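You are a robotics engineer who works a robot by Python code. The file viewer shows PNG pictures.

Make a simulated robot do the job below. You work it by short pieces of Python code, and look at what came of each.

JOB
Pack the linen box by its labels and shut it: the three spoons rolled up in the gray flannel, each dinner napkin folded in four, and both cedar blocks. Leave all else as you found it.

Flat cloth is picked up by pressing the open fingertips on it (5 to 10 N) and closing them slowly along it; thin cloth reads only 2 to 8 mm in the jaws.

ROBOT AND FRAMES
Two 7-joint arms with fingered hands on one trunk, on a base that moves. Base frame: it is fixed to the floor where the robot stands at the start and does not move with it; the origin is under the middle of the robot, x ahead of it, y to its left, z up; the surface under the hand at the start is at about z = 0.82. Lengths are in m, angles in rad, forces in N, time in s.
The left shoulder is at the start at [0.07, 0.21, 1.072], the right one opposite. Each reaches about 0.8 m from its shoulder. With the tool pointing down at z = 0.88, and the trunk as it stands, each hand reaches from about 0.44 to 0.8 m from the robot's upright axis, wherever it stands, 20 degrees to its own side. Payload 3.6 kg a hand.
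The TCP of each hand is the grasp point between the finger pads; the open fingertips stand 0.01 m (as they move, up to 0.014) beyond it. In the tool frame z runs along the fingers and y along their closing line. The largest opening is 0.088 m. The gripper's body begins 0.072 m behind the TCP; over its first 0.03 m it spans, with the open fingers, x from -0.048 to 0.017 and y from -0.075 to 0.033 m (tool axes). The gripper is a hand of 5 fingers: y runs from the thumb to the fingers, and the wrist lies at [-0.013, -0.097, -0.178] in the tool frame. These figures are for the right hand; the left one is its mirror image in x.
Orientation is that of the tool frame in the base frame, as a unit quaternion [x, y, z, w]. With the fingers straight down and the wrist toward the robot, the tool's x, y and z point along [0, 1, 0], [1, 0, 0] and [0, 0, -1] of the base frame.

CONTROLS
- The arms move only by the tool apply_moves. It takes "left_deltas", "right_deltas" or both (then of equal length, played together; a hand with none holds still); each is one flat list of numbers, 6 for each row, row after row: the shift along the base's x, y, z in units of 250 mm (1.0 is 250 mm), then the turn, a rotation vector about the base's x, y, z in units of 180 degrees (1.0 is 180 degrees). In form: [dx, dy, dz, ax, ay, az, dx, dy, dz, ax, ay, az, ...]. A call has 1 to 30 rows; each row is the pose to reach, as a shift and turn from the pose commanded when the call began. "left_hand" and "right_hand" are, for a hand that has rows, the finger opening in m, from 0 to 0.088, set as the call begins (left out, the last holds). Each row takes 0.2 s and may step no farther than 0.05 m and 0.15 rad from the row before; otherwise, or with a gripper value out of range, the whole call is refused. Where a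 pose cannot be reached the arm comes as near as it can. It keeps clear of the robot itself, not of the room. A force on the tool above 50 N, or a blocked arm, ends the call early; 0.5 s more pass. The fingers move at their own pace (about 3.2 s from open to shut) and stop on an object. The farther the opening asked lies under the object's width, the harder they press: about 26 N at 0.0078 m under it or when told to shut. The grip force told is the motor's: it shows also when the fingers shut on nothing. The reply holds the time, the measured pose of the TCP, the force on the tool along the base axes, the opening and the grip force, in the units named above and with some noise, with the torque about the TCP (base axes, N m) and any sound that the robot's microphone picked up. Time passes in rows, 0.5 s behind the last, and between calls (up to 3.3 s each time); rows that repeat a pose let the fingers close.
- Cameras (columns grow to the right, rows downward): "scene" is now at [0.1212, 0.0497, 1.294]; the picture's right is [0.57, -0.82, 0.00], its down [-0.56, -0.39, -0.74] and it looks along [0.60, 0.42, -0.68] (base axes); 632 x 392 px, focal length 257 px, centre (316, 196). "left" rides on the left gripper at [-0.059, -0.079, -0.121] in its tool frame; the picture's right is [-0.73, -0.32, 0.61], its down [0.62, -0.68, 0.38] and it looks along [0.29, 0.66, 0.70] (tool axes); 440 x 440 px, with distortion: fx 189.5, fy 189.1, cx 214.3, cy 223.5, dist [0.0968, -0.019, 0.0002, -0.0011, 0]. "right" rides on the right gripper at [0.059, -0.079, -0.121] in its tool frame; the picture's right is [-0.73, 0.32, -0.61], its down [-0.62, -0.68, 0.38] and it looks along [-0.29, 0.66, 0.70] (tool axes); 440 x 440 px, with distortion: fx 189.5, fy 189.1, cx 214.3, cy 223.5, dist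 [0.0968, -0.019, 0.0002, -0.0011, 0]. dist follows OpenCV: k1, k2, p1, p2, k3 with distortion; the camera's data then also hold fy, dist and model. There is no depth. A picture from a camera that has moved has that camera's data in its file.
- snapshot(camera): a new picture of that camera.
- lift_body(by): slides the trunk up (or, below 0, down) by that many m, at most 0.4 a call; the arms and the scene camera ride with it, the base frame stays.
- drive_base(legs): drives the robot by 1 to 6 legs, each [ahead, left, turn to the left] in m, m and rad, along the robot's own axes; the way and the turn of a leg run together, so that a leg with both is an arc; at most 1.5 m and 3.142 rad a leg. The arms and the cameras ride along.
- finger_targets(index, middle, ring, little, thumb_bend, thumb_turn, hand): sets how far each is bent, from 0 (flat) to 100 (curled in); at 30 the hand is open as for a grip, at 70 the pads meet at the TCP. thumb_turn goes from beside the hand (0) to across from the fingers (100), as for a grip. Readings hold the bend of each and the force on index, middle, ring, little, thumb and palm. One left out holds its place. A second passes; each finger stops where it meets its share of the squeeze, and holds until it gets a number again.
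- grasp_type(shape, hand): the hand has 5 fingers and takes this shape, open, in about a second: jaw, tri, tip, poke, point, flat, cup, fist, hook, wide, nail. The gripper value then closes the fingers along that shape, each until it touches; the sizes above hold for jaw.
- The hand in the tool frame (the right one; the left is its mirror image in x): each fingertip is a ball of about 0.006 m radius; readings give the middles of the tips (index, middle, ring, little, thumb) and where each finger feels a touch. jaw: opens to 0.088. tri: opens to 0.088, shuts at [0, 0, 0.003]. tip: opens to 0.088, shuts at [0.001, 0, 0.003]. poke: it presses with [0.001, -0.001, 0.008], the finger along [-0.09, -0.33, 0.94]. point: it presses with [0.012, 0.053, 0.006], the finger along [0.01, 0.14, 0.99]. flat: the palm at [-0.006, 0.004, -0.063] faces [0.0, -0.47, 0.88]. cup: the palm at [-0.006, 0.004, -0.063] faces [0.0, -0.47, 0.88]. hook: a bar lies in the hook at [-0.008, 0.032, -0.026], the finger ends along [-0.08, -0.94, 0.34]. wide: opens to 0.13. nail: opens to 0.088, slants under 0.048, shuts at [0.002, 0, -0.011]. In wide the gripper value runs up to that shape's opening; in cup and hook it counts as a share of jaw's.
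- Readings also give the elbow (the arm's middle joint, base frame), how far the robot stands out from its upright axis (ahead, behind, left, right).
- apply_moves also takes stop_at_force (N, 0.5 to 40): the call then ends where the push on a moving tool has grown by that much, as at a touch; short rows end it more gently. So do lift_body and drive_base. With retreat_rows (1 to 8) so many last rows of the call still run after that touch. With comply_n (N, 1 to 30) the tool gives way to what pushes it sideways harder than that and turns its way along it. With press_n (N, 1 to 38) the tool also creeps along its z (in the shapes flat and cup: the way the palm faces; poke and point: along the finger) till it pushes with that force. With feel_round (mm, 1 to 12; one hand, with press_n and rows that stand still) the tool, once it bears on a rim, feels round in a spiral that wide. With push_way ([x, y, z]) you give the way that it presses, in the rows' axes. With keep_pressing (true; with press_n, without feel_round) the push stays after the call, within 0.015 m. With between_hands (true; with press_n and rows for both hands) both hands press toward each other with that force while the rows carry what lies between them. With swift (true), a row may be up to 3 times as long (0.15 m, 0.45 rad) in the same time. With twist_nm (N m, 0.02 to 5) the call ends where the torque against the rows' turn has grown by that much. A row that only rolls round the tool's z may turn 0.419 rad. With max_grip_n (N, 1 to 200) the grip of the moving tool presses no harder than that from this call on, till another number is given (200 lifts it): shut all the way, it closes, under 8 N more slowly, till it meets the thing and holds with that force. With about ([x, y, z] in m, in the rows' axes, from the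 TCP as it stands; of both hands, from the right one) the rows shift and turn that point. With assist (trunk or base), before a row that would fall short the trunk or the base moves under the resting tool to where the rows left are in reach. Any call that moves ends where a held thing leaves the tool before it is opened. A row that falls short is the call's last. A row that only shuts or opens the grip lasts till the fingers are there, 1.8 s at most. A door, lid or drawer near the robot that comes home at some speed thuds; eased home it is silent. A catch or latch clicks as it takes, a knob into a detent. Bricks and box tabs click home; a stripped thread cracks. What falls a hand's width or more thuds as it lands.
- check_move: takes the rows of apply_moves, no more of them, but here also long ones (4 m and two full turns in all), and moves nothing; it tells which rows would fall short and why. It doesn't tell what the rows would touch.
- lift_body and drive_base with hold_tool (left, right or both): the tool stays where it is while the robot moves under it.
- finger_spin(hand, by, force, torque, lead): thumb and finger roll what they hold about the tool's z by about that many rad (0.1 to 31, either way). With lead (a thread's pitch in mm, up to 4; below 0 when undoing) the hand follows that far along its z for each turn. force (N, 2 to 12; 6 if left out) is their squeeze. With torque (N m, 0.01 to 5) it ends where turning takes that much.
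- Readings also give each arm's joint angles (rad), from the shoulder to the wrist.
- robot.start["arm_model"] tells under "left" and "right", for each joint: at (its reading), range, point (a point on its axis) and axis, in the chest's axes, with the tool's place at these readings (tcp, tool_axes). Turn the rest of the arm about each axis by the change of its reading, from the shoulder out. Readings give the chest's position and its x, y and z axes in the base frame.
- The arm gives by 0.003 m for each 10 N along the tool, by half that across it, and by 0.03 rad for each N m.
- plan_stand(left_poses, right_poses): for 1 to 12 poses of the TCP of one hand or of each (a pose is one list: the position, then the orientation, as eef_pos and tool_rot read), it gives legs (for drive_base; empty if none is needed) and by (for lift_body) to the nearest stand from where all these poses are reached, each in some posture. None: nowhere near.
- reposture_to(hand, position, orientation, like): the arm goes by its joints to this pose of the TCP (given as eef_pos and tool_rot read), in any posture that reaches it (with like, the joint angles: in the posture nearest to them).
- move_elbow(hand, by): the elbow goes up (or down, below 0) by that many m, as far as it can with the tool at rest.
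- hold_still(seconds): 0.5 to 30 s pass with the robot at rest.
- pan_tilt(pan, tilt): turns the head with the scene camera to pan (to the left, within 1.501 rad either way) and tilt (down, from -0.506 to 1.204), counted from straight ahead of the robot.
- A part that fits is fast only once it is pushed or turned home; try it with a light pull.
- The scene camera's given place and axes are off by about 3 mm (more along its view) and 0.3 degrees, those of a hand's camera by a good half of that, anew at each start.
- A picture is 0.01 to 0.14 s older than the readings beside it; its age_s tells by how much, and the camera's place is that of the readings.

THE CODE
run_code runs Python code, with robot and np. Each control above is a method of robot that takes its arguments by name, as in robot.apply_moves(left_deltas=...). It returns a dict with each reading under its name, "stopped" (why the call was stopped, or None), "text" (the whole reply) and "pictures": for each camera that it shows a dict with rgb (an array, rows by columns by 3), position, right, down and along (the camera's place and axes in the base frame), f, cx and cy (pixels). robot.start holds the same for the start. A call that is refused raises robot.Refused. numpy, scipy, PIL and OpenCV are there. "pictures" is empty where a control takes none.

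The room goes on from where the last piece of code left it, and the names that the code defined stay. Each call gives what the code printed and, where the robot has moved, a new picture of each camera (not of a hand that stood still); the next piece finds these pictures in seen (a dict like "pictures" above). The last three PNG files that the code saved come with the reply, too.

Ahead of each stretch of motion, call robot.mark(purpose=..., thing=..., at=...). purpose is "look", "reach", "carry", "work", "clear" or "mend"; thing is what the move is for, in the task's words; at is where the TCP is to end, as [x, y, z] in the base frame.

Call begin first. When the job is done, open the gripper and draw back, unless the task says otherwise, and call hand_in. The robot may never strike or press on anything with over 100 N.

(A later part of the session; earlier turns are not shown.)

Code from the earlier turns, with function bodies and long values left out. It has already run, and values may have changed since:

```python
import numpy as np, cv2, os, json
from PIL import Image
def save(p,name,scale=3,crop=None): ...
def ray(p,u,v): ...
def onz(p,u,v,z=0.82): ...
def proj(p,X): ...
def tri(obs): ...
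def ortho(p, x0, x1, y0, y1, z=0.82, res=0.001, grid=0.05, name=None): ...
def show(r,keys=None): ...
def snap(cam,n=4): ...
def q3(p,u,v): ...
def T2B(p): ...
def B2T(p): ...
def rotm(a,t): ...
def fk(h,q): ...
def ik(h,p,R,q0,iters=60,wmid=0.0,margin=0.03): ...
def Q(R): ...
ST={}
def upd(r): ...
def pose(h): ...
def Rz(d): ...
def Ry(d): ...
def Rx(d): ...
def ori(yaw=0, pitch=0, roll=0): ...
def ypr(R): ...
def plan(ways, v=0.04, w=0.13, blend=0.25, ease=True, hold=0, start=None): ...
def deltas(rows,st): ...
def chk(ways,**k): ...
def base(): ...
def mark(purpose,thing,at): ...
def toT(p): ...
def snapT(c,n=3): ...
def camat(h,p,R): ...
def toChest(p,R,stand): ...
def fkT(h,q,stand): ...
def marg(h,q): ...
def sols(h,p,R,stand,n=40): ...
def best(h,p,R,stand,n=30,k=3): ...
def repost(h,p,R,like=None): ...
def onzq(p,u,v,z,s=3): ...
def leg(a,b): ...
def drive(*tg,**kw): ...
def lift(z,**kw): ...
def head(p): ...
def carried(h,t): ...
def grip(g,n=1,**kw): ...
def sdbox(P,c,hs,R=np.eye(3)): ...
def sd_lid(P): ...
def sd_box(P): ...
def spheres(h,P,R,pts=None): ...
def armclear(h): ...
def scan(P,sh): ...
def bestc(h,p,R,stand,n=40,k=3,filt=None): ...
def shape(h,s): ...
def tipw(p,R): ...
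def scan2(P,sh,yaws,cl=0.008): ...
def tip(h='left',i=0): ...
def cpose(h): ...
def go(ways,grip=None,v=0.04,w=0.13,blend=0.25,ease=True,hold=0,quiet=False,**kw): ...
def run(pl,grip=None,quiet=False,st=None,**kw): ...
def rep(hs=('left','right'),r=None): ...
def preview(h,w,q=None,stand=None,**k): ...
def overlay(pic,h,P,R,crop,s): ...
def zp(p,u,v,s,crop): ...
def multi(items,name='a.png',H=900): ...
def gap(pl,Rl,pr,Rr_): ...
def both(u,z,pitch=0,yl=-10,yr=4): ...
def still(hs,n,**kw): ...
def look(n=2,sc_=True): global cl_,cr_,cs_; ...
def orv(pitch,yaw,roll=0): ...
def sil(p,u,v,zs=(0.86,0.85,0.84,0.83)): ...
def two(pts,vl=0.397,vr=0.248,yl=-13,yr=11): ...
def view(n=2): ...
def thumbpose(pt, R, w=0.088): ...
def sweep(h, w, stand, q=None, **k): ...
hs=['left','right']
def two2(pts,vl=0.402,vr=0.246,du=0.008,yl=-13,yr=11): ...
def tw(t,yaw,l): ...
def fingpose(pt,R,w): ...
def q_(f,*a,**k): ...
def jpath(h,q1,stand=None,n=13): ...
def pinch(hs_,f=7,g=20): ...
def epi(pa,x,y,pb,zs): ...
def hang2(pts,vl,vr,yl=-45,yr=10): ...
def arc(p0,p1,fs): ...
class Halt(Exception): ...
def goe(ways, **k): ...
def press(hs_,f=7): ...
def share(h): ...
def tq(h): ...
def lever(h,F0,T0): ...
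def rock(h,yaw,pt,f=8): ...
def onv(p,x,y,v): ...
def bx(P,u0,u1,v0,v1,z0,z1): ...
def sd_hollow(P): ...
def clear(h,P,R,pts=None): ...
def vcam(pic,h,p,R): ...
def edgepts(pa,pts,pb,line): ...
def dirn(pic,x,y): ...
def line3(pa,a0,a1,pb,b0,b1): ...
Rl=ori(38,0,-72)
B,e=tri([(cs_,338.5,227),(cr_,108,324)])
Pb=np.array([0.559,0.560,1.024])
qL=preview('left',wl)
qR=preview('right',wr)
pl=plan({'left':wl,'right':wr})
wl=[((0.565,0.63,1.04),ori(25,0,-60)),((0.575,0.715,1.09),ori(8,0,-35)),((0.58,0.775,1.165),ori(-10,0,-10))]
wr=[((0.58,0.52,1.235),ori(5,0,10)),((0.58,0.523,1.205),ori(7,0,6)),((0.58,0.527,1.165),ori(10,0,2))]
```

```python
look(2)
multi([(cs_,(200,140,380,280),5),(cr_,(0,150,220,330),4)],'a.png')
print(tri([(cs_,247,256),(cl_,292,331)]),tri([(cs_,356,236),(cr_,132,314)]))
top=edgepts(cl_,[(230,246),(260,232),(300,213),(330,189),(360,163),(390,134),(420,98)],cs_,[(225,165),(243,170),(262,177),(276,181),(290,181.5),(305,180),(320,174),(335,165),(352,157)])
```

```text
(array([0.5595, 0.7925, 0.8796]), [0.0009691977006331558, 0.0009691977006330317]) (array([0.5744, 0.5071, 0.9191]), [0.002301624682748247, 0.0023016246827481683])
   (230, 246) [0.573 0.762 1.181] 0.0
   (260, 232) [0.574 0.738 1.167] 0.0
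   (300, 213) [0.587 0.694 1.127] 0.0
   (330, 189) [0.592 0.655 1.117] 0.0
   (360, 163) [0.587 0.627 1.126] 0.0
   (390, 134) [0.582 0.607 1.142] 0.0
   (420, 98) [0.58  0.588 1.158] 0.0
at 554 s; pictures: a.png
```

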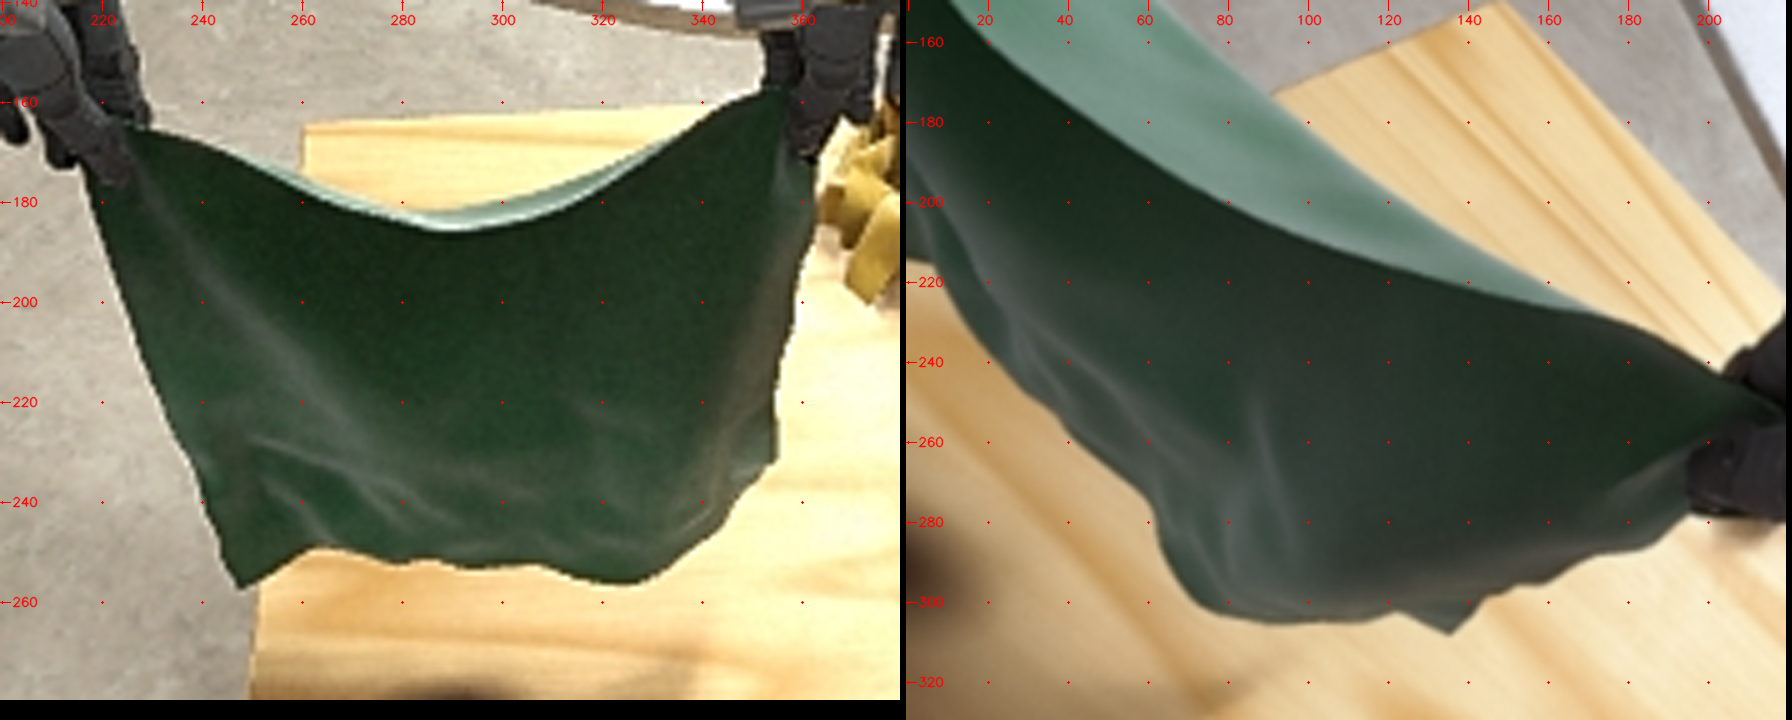

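```python
qL=np.array(ST['left_joint angles']);qR=np.array(ST['right_joint angles'])
def hang3(pts,vl,vr,yl=-10,yr=10,rl=-10,rr=2):
    return {'left':[((x[0],vl,x[1]),orv(x[2],yl,rl)) for x in pts],'right':[((x[0],vr,x[1]),orv(x[2],yr,rr)) for x in pts]}
for su in (-0.03,-0.06,-0.09):
    stand=(su,0.67,0,1.285)
    pts=[(su+0.481,1.165,0),(0.39,1.125,0),(0.44,1.086,0),(0.588,0.956,0),(0.50,0.93,-5),(0.43,0.84,-10)]
    W=hang3(pts,0.808,0.54)
    a=sweep('left',W['left'],stand,q=qL);print(su,a,sweep('right',W['right'],stand,q=qR))
    w=[W['left'][-1],((0.42,0.83,0.90),ori(0,10)),((0.46,0.90,0.90),ori(50,45)),((0.495,0.875,0.83),ori(90,80)),((0.495,0.8065,0.822),ori(90,82))]
    print('   edge grip',sweep('left',w,stand,q=a[3]))
```

```text
-0.03 (np.float64(0.0), np.float64(0.13), np.float64(0.597), array([ 0.7 ,  0.88, -1.49,  1.89, -0.03, -0.76,  1.5 ])) (np.float64(0.0001), np.float64(0.17), np.float64(0.27), array([ 1.29,  0.66, -2.25,  1.91, -0.05, -1.  ,  1.99]))
   edge grip (np.float64(0.0), np.float64(0.04), np.float64(0.589), array([ 0.71,  0.54, -1.04,  0.88,  1.88, -1.08,  1.43]))
-0.06 (np.float64(0.0), np.float64(0.13), np.float64(0.597), array([ 0.73,  0.84, -1.46,  1.8 ,  0.05, -0.71,  1.43])) (np.float64(0.0001), np.float64(0.26), np.float64(0.278), array([ 1.29,  0.64, -2.21,  1.81, -0.  , -0.92,  1.95]))
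   edge grip (np.float64(0.0001), np.float64(0.03), np.float64(0.589), array([ 0.8 ,  0.39, -1.  ,  0.58,  1.86, -1.17,  1.3 ]))
-0.09 (np.float64(0.0001), np.float64(0.13), np.float64(0.597), array([ 0.77,  0.79, -1.44,  1.69,  0.14, -0.66,  1.35])) (np.float64(0.0001), np.float64(0.26), np.float64(0.286), array([ 1.3 ,  0.61, -2.17,  1.71,  0.05, -0.83,  1.91]))
   edge grip (np.float64(0.015), np.float64(0.03), np.float64(0.589), array([ 0.88,  0.29, -0.99,  0.36,  1.86, -1.21,  1.22]))
at 554 s; pictures: none, as the robot has not moved
```

```python
mark('carry','green dinner napkin',(0.45,0.80,1.165))
r=drive((-0.03,0.67,0))
W=hang3([(0.405,1.135,0)],0.807,0.539)
t=chk(W)
if 'every row' in t:
    mark('carry','green dinner napkin',W['left'][-1][0])
    r=go(W,v=0.012)
    head((0.50,0.66,0.85))
    look(1)
    multi([(cs_,(180,60,460,330),3.6),(cl_,(160,100,440,400),3)],'a.png')
```

```text
t 556.3 stopped None 
left [0.4565 0.7976 1.1642] ypr [-11.3  -0.1 -10.1] F [-0.4  0.3  0.4] w 0.0 gf 11.5 ff [0.0, 0.0, 0.0, 0.1, 0.1, 0.1] q [1.52, 0.97, -1.31, 2.2, 1.18, -1.3, 1.12] el [0.24 1.12 1.27]
right [0.4534 0.5511 1.1647] ypr [8.9 0.1 1.8] F [0.2 0.5 0.2] w 0.0 gf 11.6 ff [0.0, 0.0, 0.0, 0.0, 0.1, 0.1] q [2.31, 0.76, -2.2, 2.21, 1.29, -0.96, 1.39] el [0.23 0.27 1.43]
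base [-0.025  0.676 -0.14   1.283]
every row is in reach
left fingertips at the last pose, as now bent (base frame): [[0.313, 0.842, 1.133], [0.311, 0.857, 1.13], [0.309, 0.871, 1.132], [0.312, 0.885, 1.14], [0.306, 0.849, 1.133]]
right fingertips at the last pose, as now bent (base frame): [[0.341, 0.587, 1.132], [0.342, 0.573, 1.131], [0.344, 0.558, 1.135], [0.35, 0.546, 1.144], [0.335, 0.58, 1.132]]
t 558.1 stopped None 
left [0.4041 0.807  1.1358] ypr [-10.4  -0.3 -10.1] F [ 0.6 -0.1  0.5] w 0.0 gf 11.9 ff [0.0, 0.1, 0.1, 0.0, 0.1, 0.0] q [1.58, 1.1, -1.48, 2.41, 1.1, -1.24, 1.28] el [0.21 1.14 1.28]
right [0.4039 0.5391 1.1358] ypr [ 9.9 -0.1  1.9] F [1.2 0.5 0.4] w 0.0 gf 11.5 ff [0.1, 0.0, 0.0, 0.1, 0.1, 0.1] q [2.25, 0.88, -2.18, 2.41, 1.12, -1.04, 1.49] el [0.22 0.24 1.4 ]
at 560 s; pictures: scene, right, left, a.png
```

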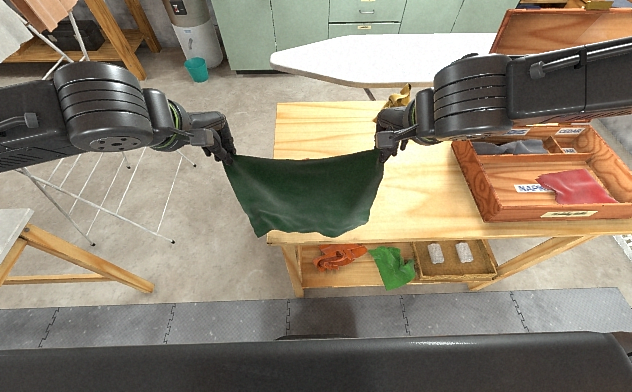

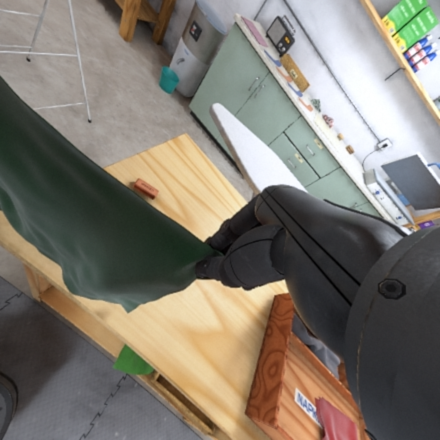

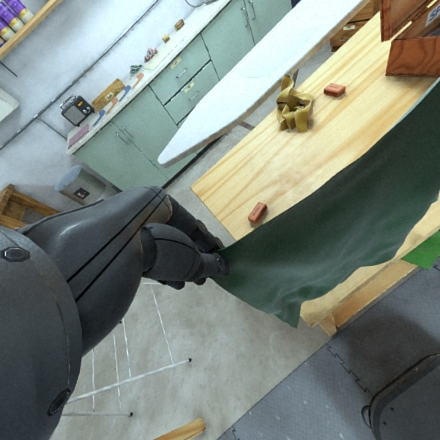

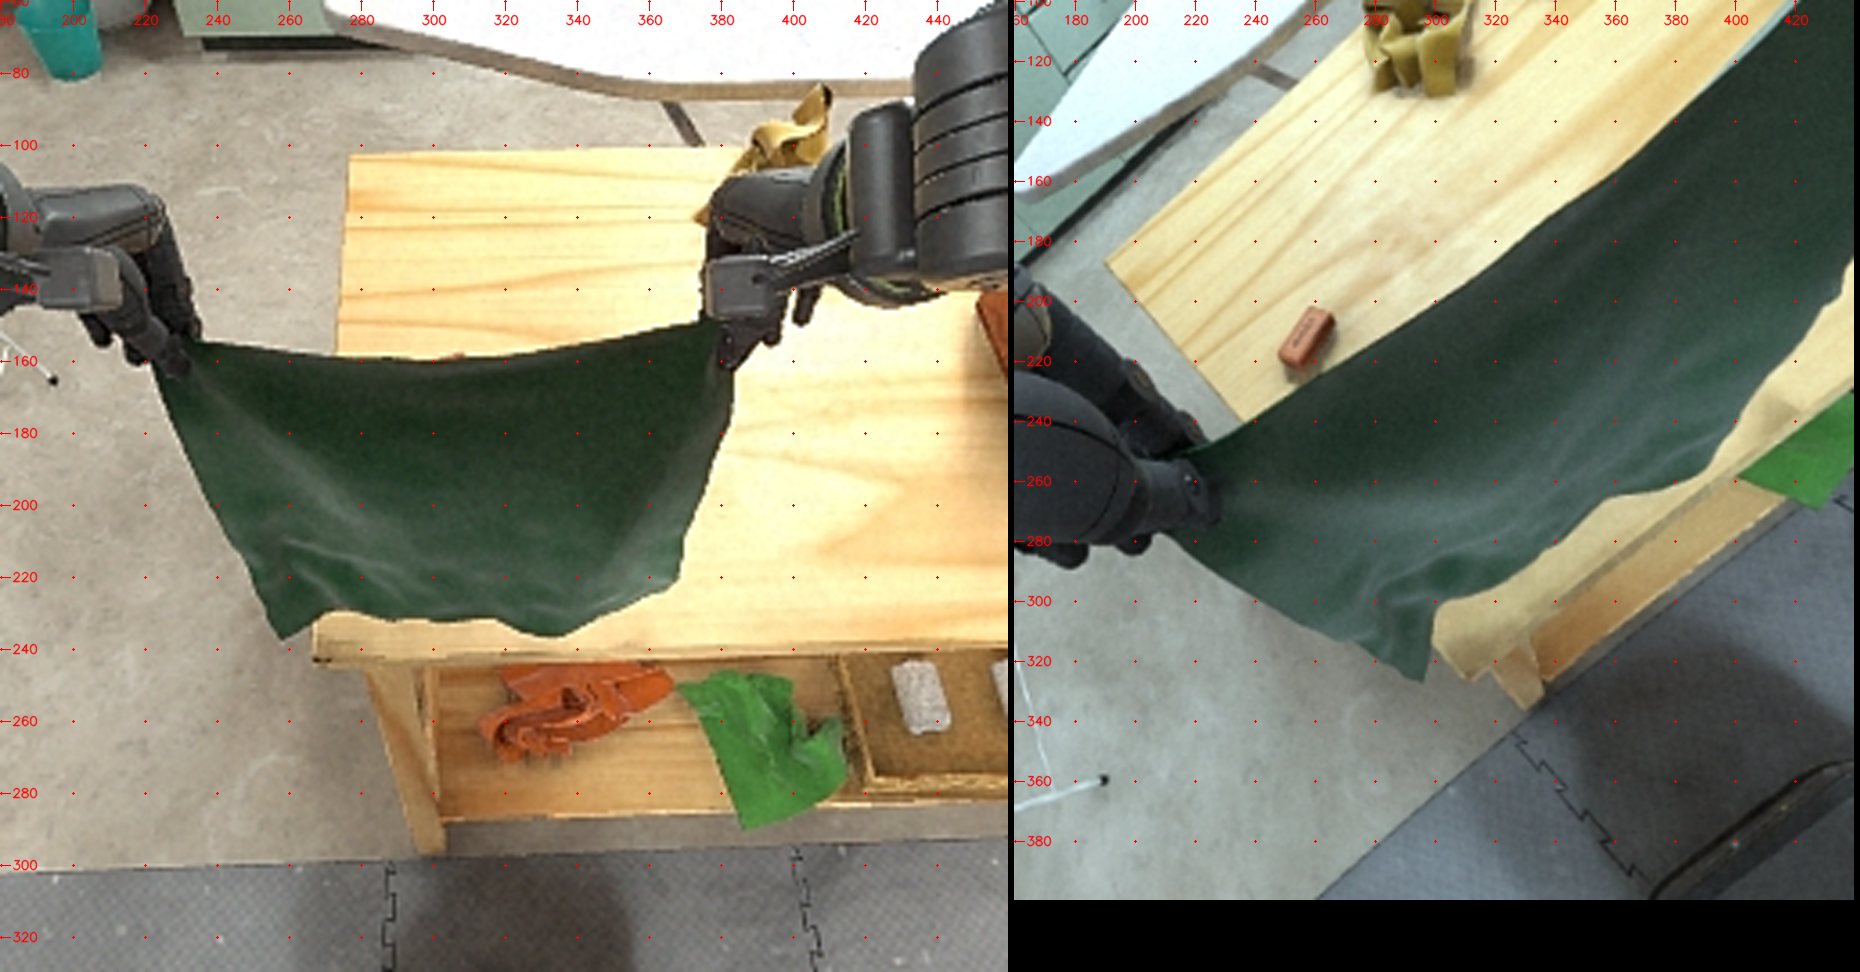

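```python
print(onz(cl_,257,212,0.842),onz(cr_,146,188,0.835))
W=hang3([(0.437,1.102,0),(0.475,1.07,0),(0.595,0.958,0)],0.807,0.538)
t=chk(W)
if 'every row' in t:
    mark('work','green dinner napkin',W['left'][-1][0])
    r=go(W,v=0.018)
    look(3)
    a=ortho(cs_,0.36,0.66,0.48,0.88,z=0.824,res=0.0005,grid=0.02);Image.fromarray(a).save('b.png')
    multi([(cs_,(200,110,440,260),4),(cl_,(160,100,440,440),2.6)],'a.png')
```

```text
[0.638  0.6983 0.842 ] [0.6434 0.6941 0.835 ]
every row is in reach
left fingertips at the last pose, as now bent (base frame): [[0.503, 0.864, 0.955], [0.501, 0.879, 0.952], [0.499, 0.892, 0.954], [0.502, 0.907, 0.963], [0.496, 0.87, 0.955]]
right fingertips at the last pose, as now bent (base frame): [[0.531, 0.607, 0.954], [0.532, 0.594, 0.953], [0.534, 0.579, 0.956], [0.54, 0.566, 0.966], [0.525, 0.6, 0.954]]
t 564.2 stopped None 
left [0.5945 0.8078 0.9579] ypr [ -9.8  -0.2 -10.1] F [ 0.1 -0.2  0.7] w 0.0 gf 11.4 ff [0.1, 0.0, 0.0, 0.1, 0.0, 0.1] q [1.28, 0.7, -1.61, 1.49, 0.97, -0.74, 0.93] el [0.29 1.05 1.2 ]
right [0.5944 0.5377 0.9576] ypr [ 9.9 -0.   2. ] F [0.4 0.6 0.3] w 0.0 gf 12.6 ff [0.0, 0.1, 0.0, 0.0, 0.0, 0.0] q [1.62, 0.55, -2.14, 1.5, 0.96, -0.63, 1.24] el [0.32 0.32 1.28]
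at 564 s; pictures: scene, right, left, b.png, a.png
```

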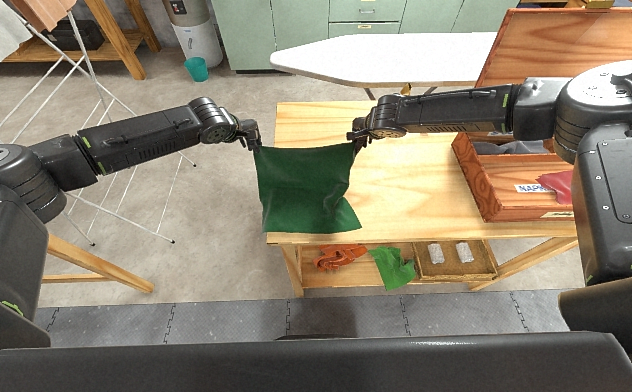

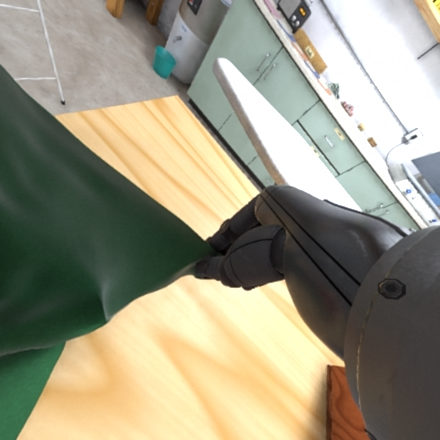

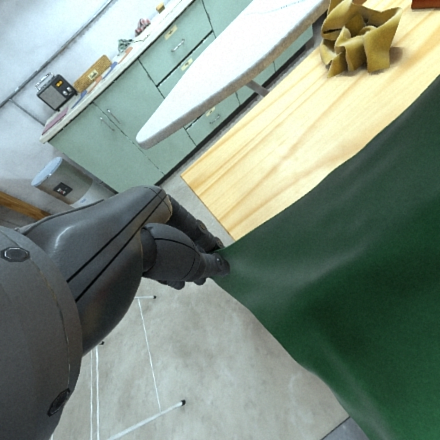

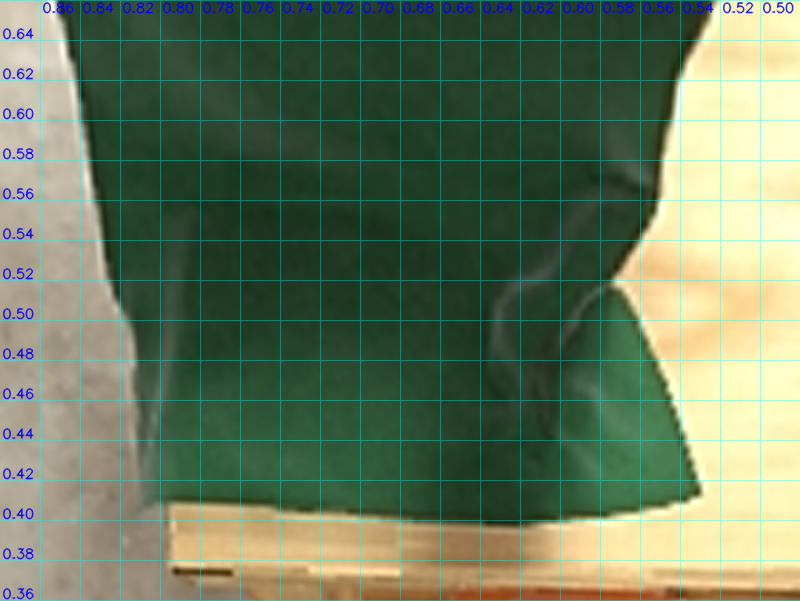

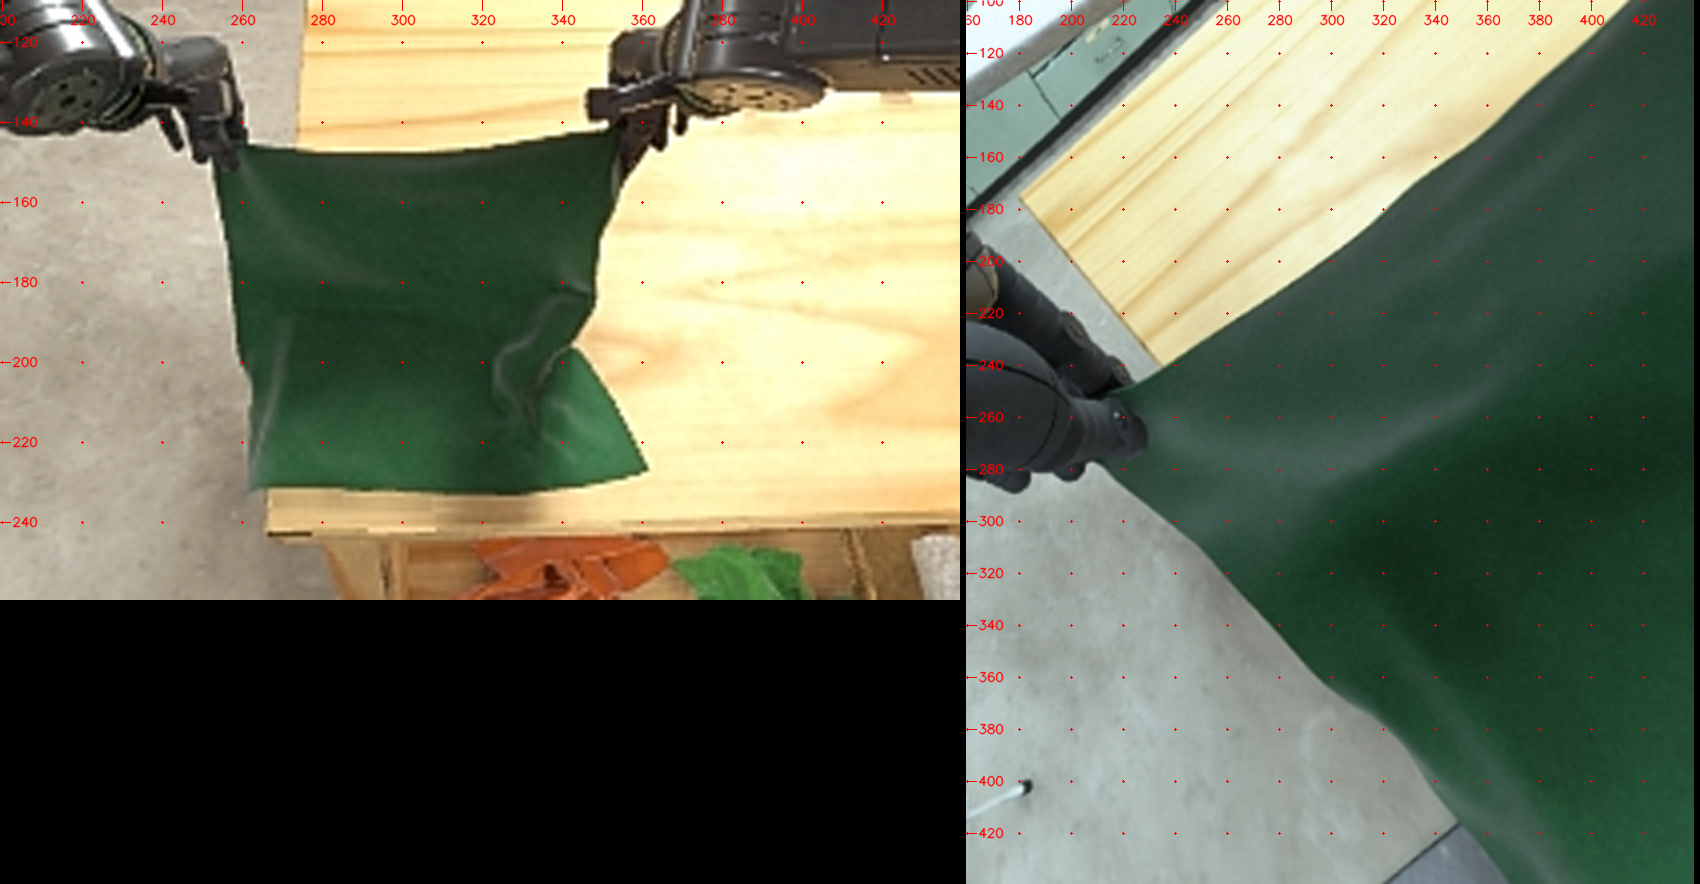

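```python
W={'left':[((0.640,0.805,0.962),orv(5,-10,-10))],'right':[((0.650,0.535,0.966),orv(5,10,2))]}
t=chk(W)
if 'every row' in t:
    mark('work','green dinner napkin',W['left'][-1][0])
    r=go(W,v=0.012)
    look(3)
    a=ortho(cs_,0.36,0.66,0.48,0.88,z=0.824,res=0.0005,grid=0.02);Image.fromarray(a).save('b.png')
    multi([(cs_,(220,120,400,250),5),(cr_,(0,180,240,440),3)],'a.png')
```

```text
every row is in reach
left fingertips at the last pose, as now bent (base frame): [[0.548, 0.866, 0.959], [0.546, 0.881, 0.956], [0.544, 0.895, 0.958], [0.548, 0.909, 0.966], [0.541, 0.873, 0.959]]
right fingertips at the last pose, as now bent (base frame): [[0.586, 0.611, 0.962], [0.587, 0.597, 0.961], [0.59, 0.582, 0.965], [0.596, 0.57, 0.974], [0.58, 0.604, 0.963]]
t 566.9 stopped None 
left [0.6406 0.8048 0.9615] ypr [ -9.    5.3 -10.7] F [-0.2 -0.4  0.8] w 0.0 gf 12.2 ff [0.1, 0.0, 0.2, 0.0, 0.1, 0.1] q [1.33, 0.52, -1.6, 1.13, 1.29, -0.77, 0.61] el [0.32 1.01 1.21]
right [0.6501 0.5344 0.9653] ypr [9.7 4.8 3. ] F [ 0.   0.3 -0.2] w 0.0 gf 12.3 ff [0.0, 0.0, 0.1, 0.0, 0.1, 0.1] q [1.59, 0.39, -2.1, 1.09, 1.5, -0.61, 0.71] el [0.34 0.37 1.27]
at 567 s; pictures: scene, right, left, b.png, a.png
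```

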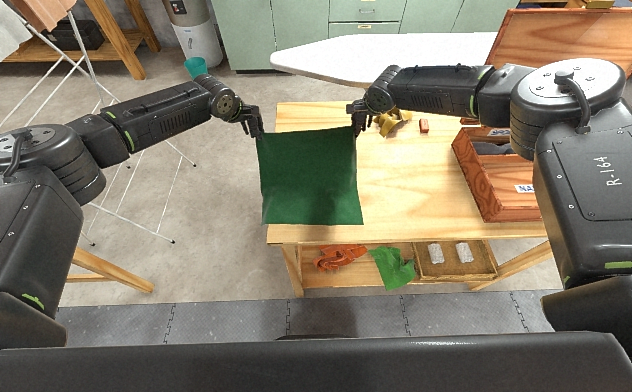

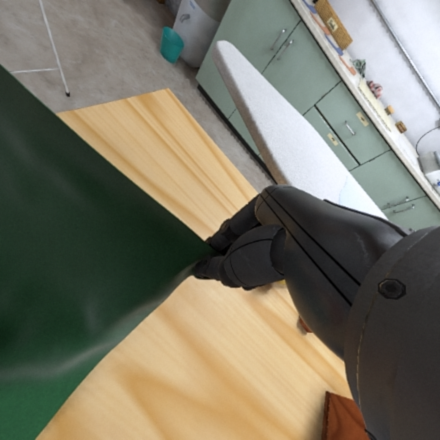

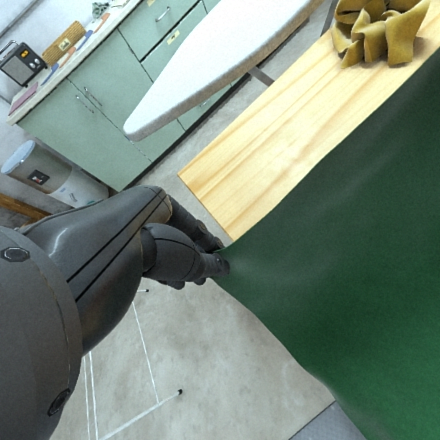

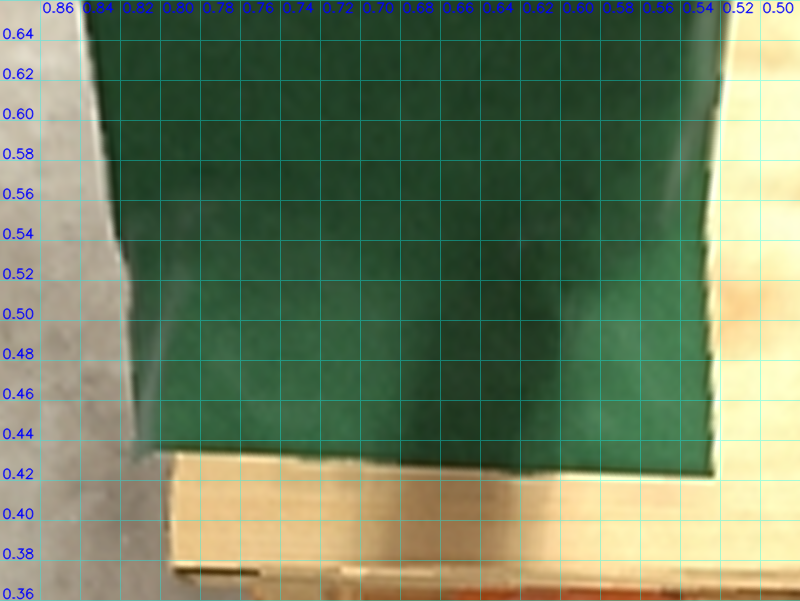

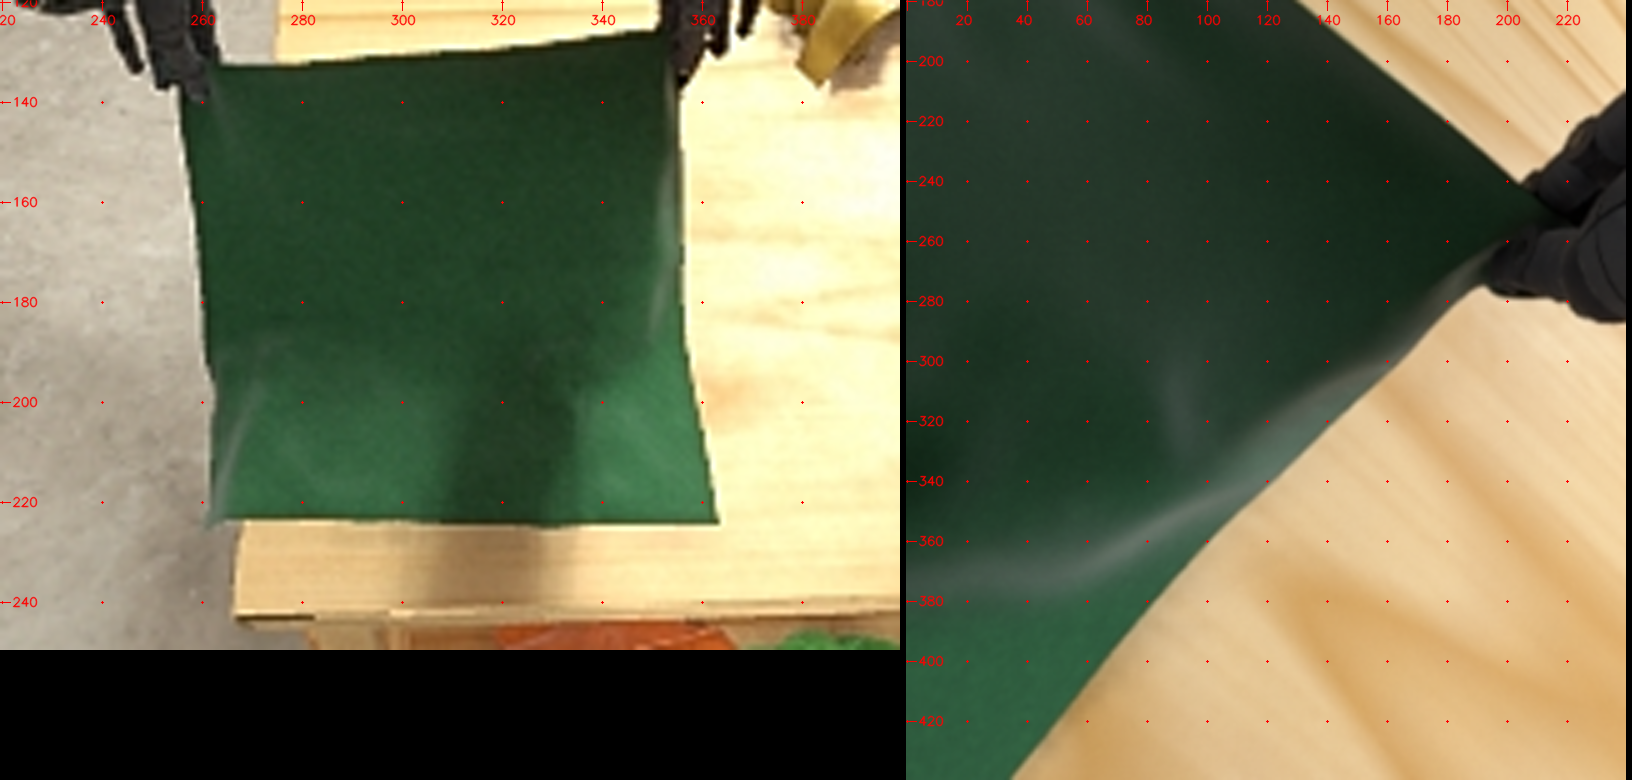

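```python
pts=[(0.60,0.955,0),(0.54,0.945,-8),(0.487,0.91,-16),(0.458,0.868,-22),(0.451,0.847,-24)]
W={'left':[((u+0.007*min(1,i/2),0.808,z),orv(p,-10,-8)) for i,(u,z,p) in enumerate(pts)],'right':[((u-0.007*min(1,i/2),0.538,z),orv(p,8,0)) for i,(u,z,p) in enumerate(pts)]}
t=chk(W);print(gap(*W['left'][-1],*W['right'][-1]))
for h in hs: preview(h,W[h]); Cs,rad=spheres(h,np.array(W[h][-1][0]),W[h][-1][1]);print((Cs[:,2]-rad).min().round(3))
if 'every row' in t:
    mark('work','green dinner napkin',W['left'][-1][0])
    r=go(W,v=0.02,w=0.1)
    look(3)
    a=ortho(cs_,0.36,0.66,0.48,0.88,z=0.826,res=0.0005,grid=0.02);Image.fromarray(a).save('b.png')
    multi([(cl_,(160,140,440,380),3.3),(cr_,(0,140,280,380),3.3)],'a.png')
```

```text
every row is in reach
left fingertips at the last pose, as now bent (base frame): [[0.368, 0.849, 0.846], [0.367, 0.864, 0.844], [0.364, 0.878, 0.846], [0.363, 0.891, 0.856], [0.361, 0.856, 0.843]]
right fingertips at the last pose, as now bent (base frame): [[0.383, 0.591, 0.845], [0.383, 0.578, 0.844], [0.384, 0.562, 0.848], [0.385, 0.55, 0.859], [0.377, 0.584, 0.843]]
0.14210407206240427
[(0.614, 2), (0.608, 2), (0.603, 2), (0.596, 2), (0.592, 2), (0.59, 2), (0.59, 2)] [ 0.74  0.84 -1.61  1.85 -0.46 -0.85  1.78]
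0.829
[(0.327, 11), (0.333, 11), (0.333, 11), (0.319, 18), (0.302, 17), (0.285, 17), (0.27, 16), (0.262, 16)] [ 1.19  0.66 -2.25  1.91 -0.34 -1.23  2.09]
0.829
t 571.5 stopped None 
left [0.4572 0.8078 0.8474] ypr [-12.3 -23.6  -3.3] F [1.  0.8 0.6] w 0.0 gf 11.8 ff [0.0, 0.0, 0.0, 0.1, 0.1, 0.0] q [0.7, 0.85, -1.59, 1.86, -0.48, -0.84, 1.78] el [0.19 1.09 1.11]
right [0.4438 0.5379 0.8475] ypr [  7.4 -23.5  -3.2] F [ 1.1 -0.1  1.2] w 0.0 gf 12.2 ff [0.0, 0.0, 0.1, 0.0, 0.1, 0.0] q [1.05, 0.71, -2.08, 1.9, -0.39, -1.19, 1.97] el [0.25 0.28 1.14]
at 572 s; pictures: scene, right, left, b.png, a.png
```

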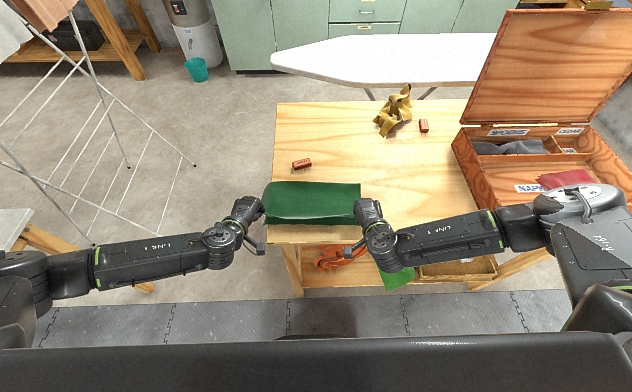

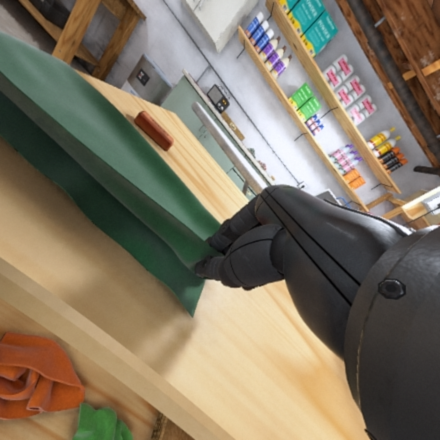

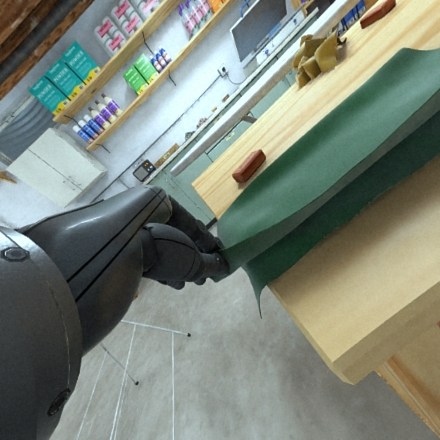

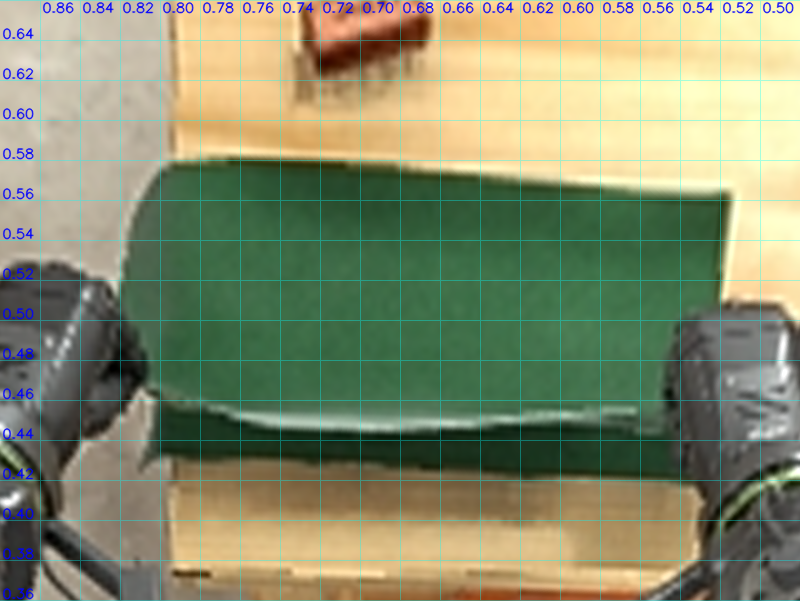

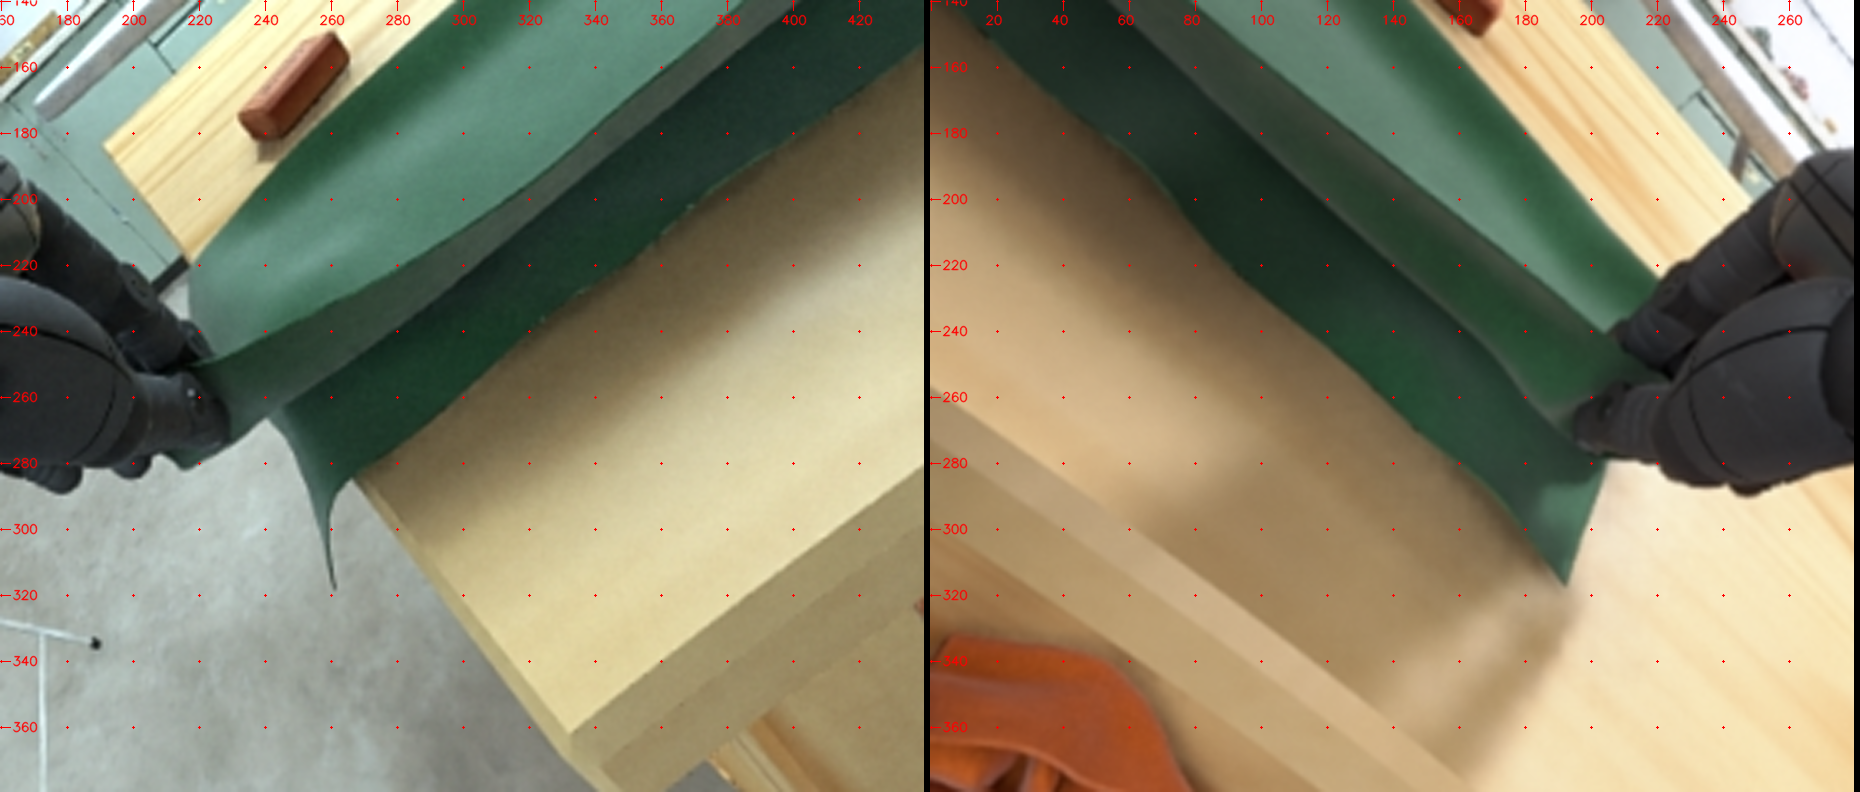

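```python
pl_,pr_=pose('left')[0],pose('right')[0]
W={'left':[(pl_+[0.003,0,-0.001],orv(-20,-10,-8)),(pl_+[-0.035,0,-0.002],orv(-12,-10,-8)),(pl_+[-0.055,0.02,0.04],orv(-5,-5,-8))],
   'right':[(pr_+[0.003,0,-0.001],orv(-20,8,0)),(pr_+[-0.035,0,-0.002],orv(-12,8,0)),(pr_+[-0.04,-0.03,0.05],orv(-5,12,4))]}
t=chk(W)
if 'every row' in t:
    mark('clear','green dinner napkin',W['left'][-1][0])
    r=go(W,grip={'left':0.03,'right':0.03},v=[0.001,0.009,0.02],w=[0.02,0.05,0.08])
    look(3)
    a=ortho(cs_,0.36,0.66,0.48,0.88,z=0.826,res=0.0005,grid=0.02);Image.fromarray(a).save('b.png')
    multi([(cl_,(160,80,440,340),3.3),(cr_,(0,80,280,340),3.3)],'a.png')
```

```text
every row is in reach
left fingertips at the last pose, as now bent (base frame): [[0.311, 0.863, 0.885], [0.308, 0.878, 0.883], [0.304, 0.891, 0.885], [0.305, 0.905, 0.894], [0.303, 0.869, 0.884]]
right fingertips at the last pose, as now bent (base frame): [[0.344, 0.556, 0.895], [0.347, 0.544, 0.893], [0.349, 0.528, 0.896], [0.355, 0.516, 0.906], [0.339, 0.549, 0.894]]
t 574.8 stopped None 
left [0.4021 0.8276 0.8875] ypr [-5.7 -4.9 -7.4] F [0.4 0.3 0. ] w 0.0302 gf 0.0 ff [0.0, 0.0, 0.0, 0.0, 0.0, 0.1] q [0.85, 1.01, -1.61, 2.15, 0.1, -0.98, 1.56] el [0.19 1.13 1.15]
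right [0.404  0.5082 0.8972] ypr [12.4 -5.2  2.7] F [0.2 0.3 0.5] w 0.0302 gf 0.1 ff [0.0, 0.0, 0.0, 0.0, 0.0, 0.0] q [1.31, 0.96, -2.11, 2.16, 0.09, -0.92, 1.7] el [0.23 0.22 1.21]
at 575 s; pictures: scene, right, left, b.png, a.png
```

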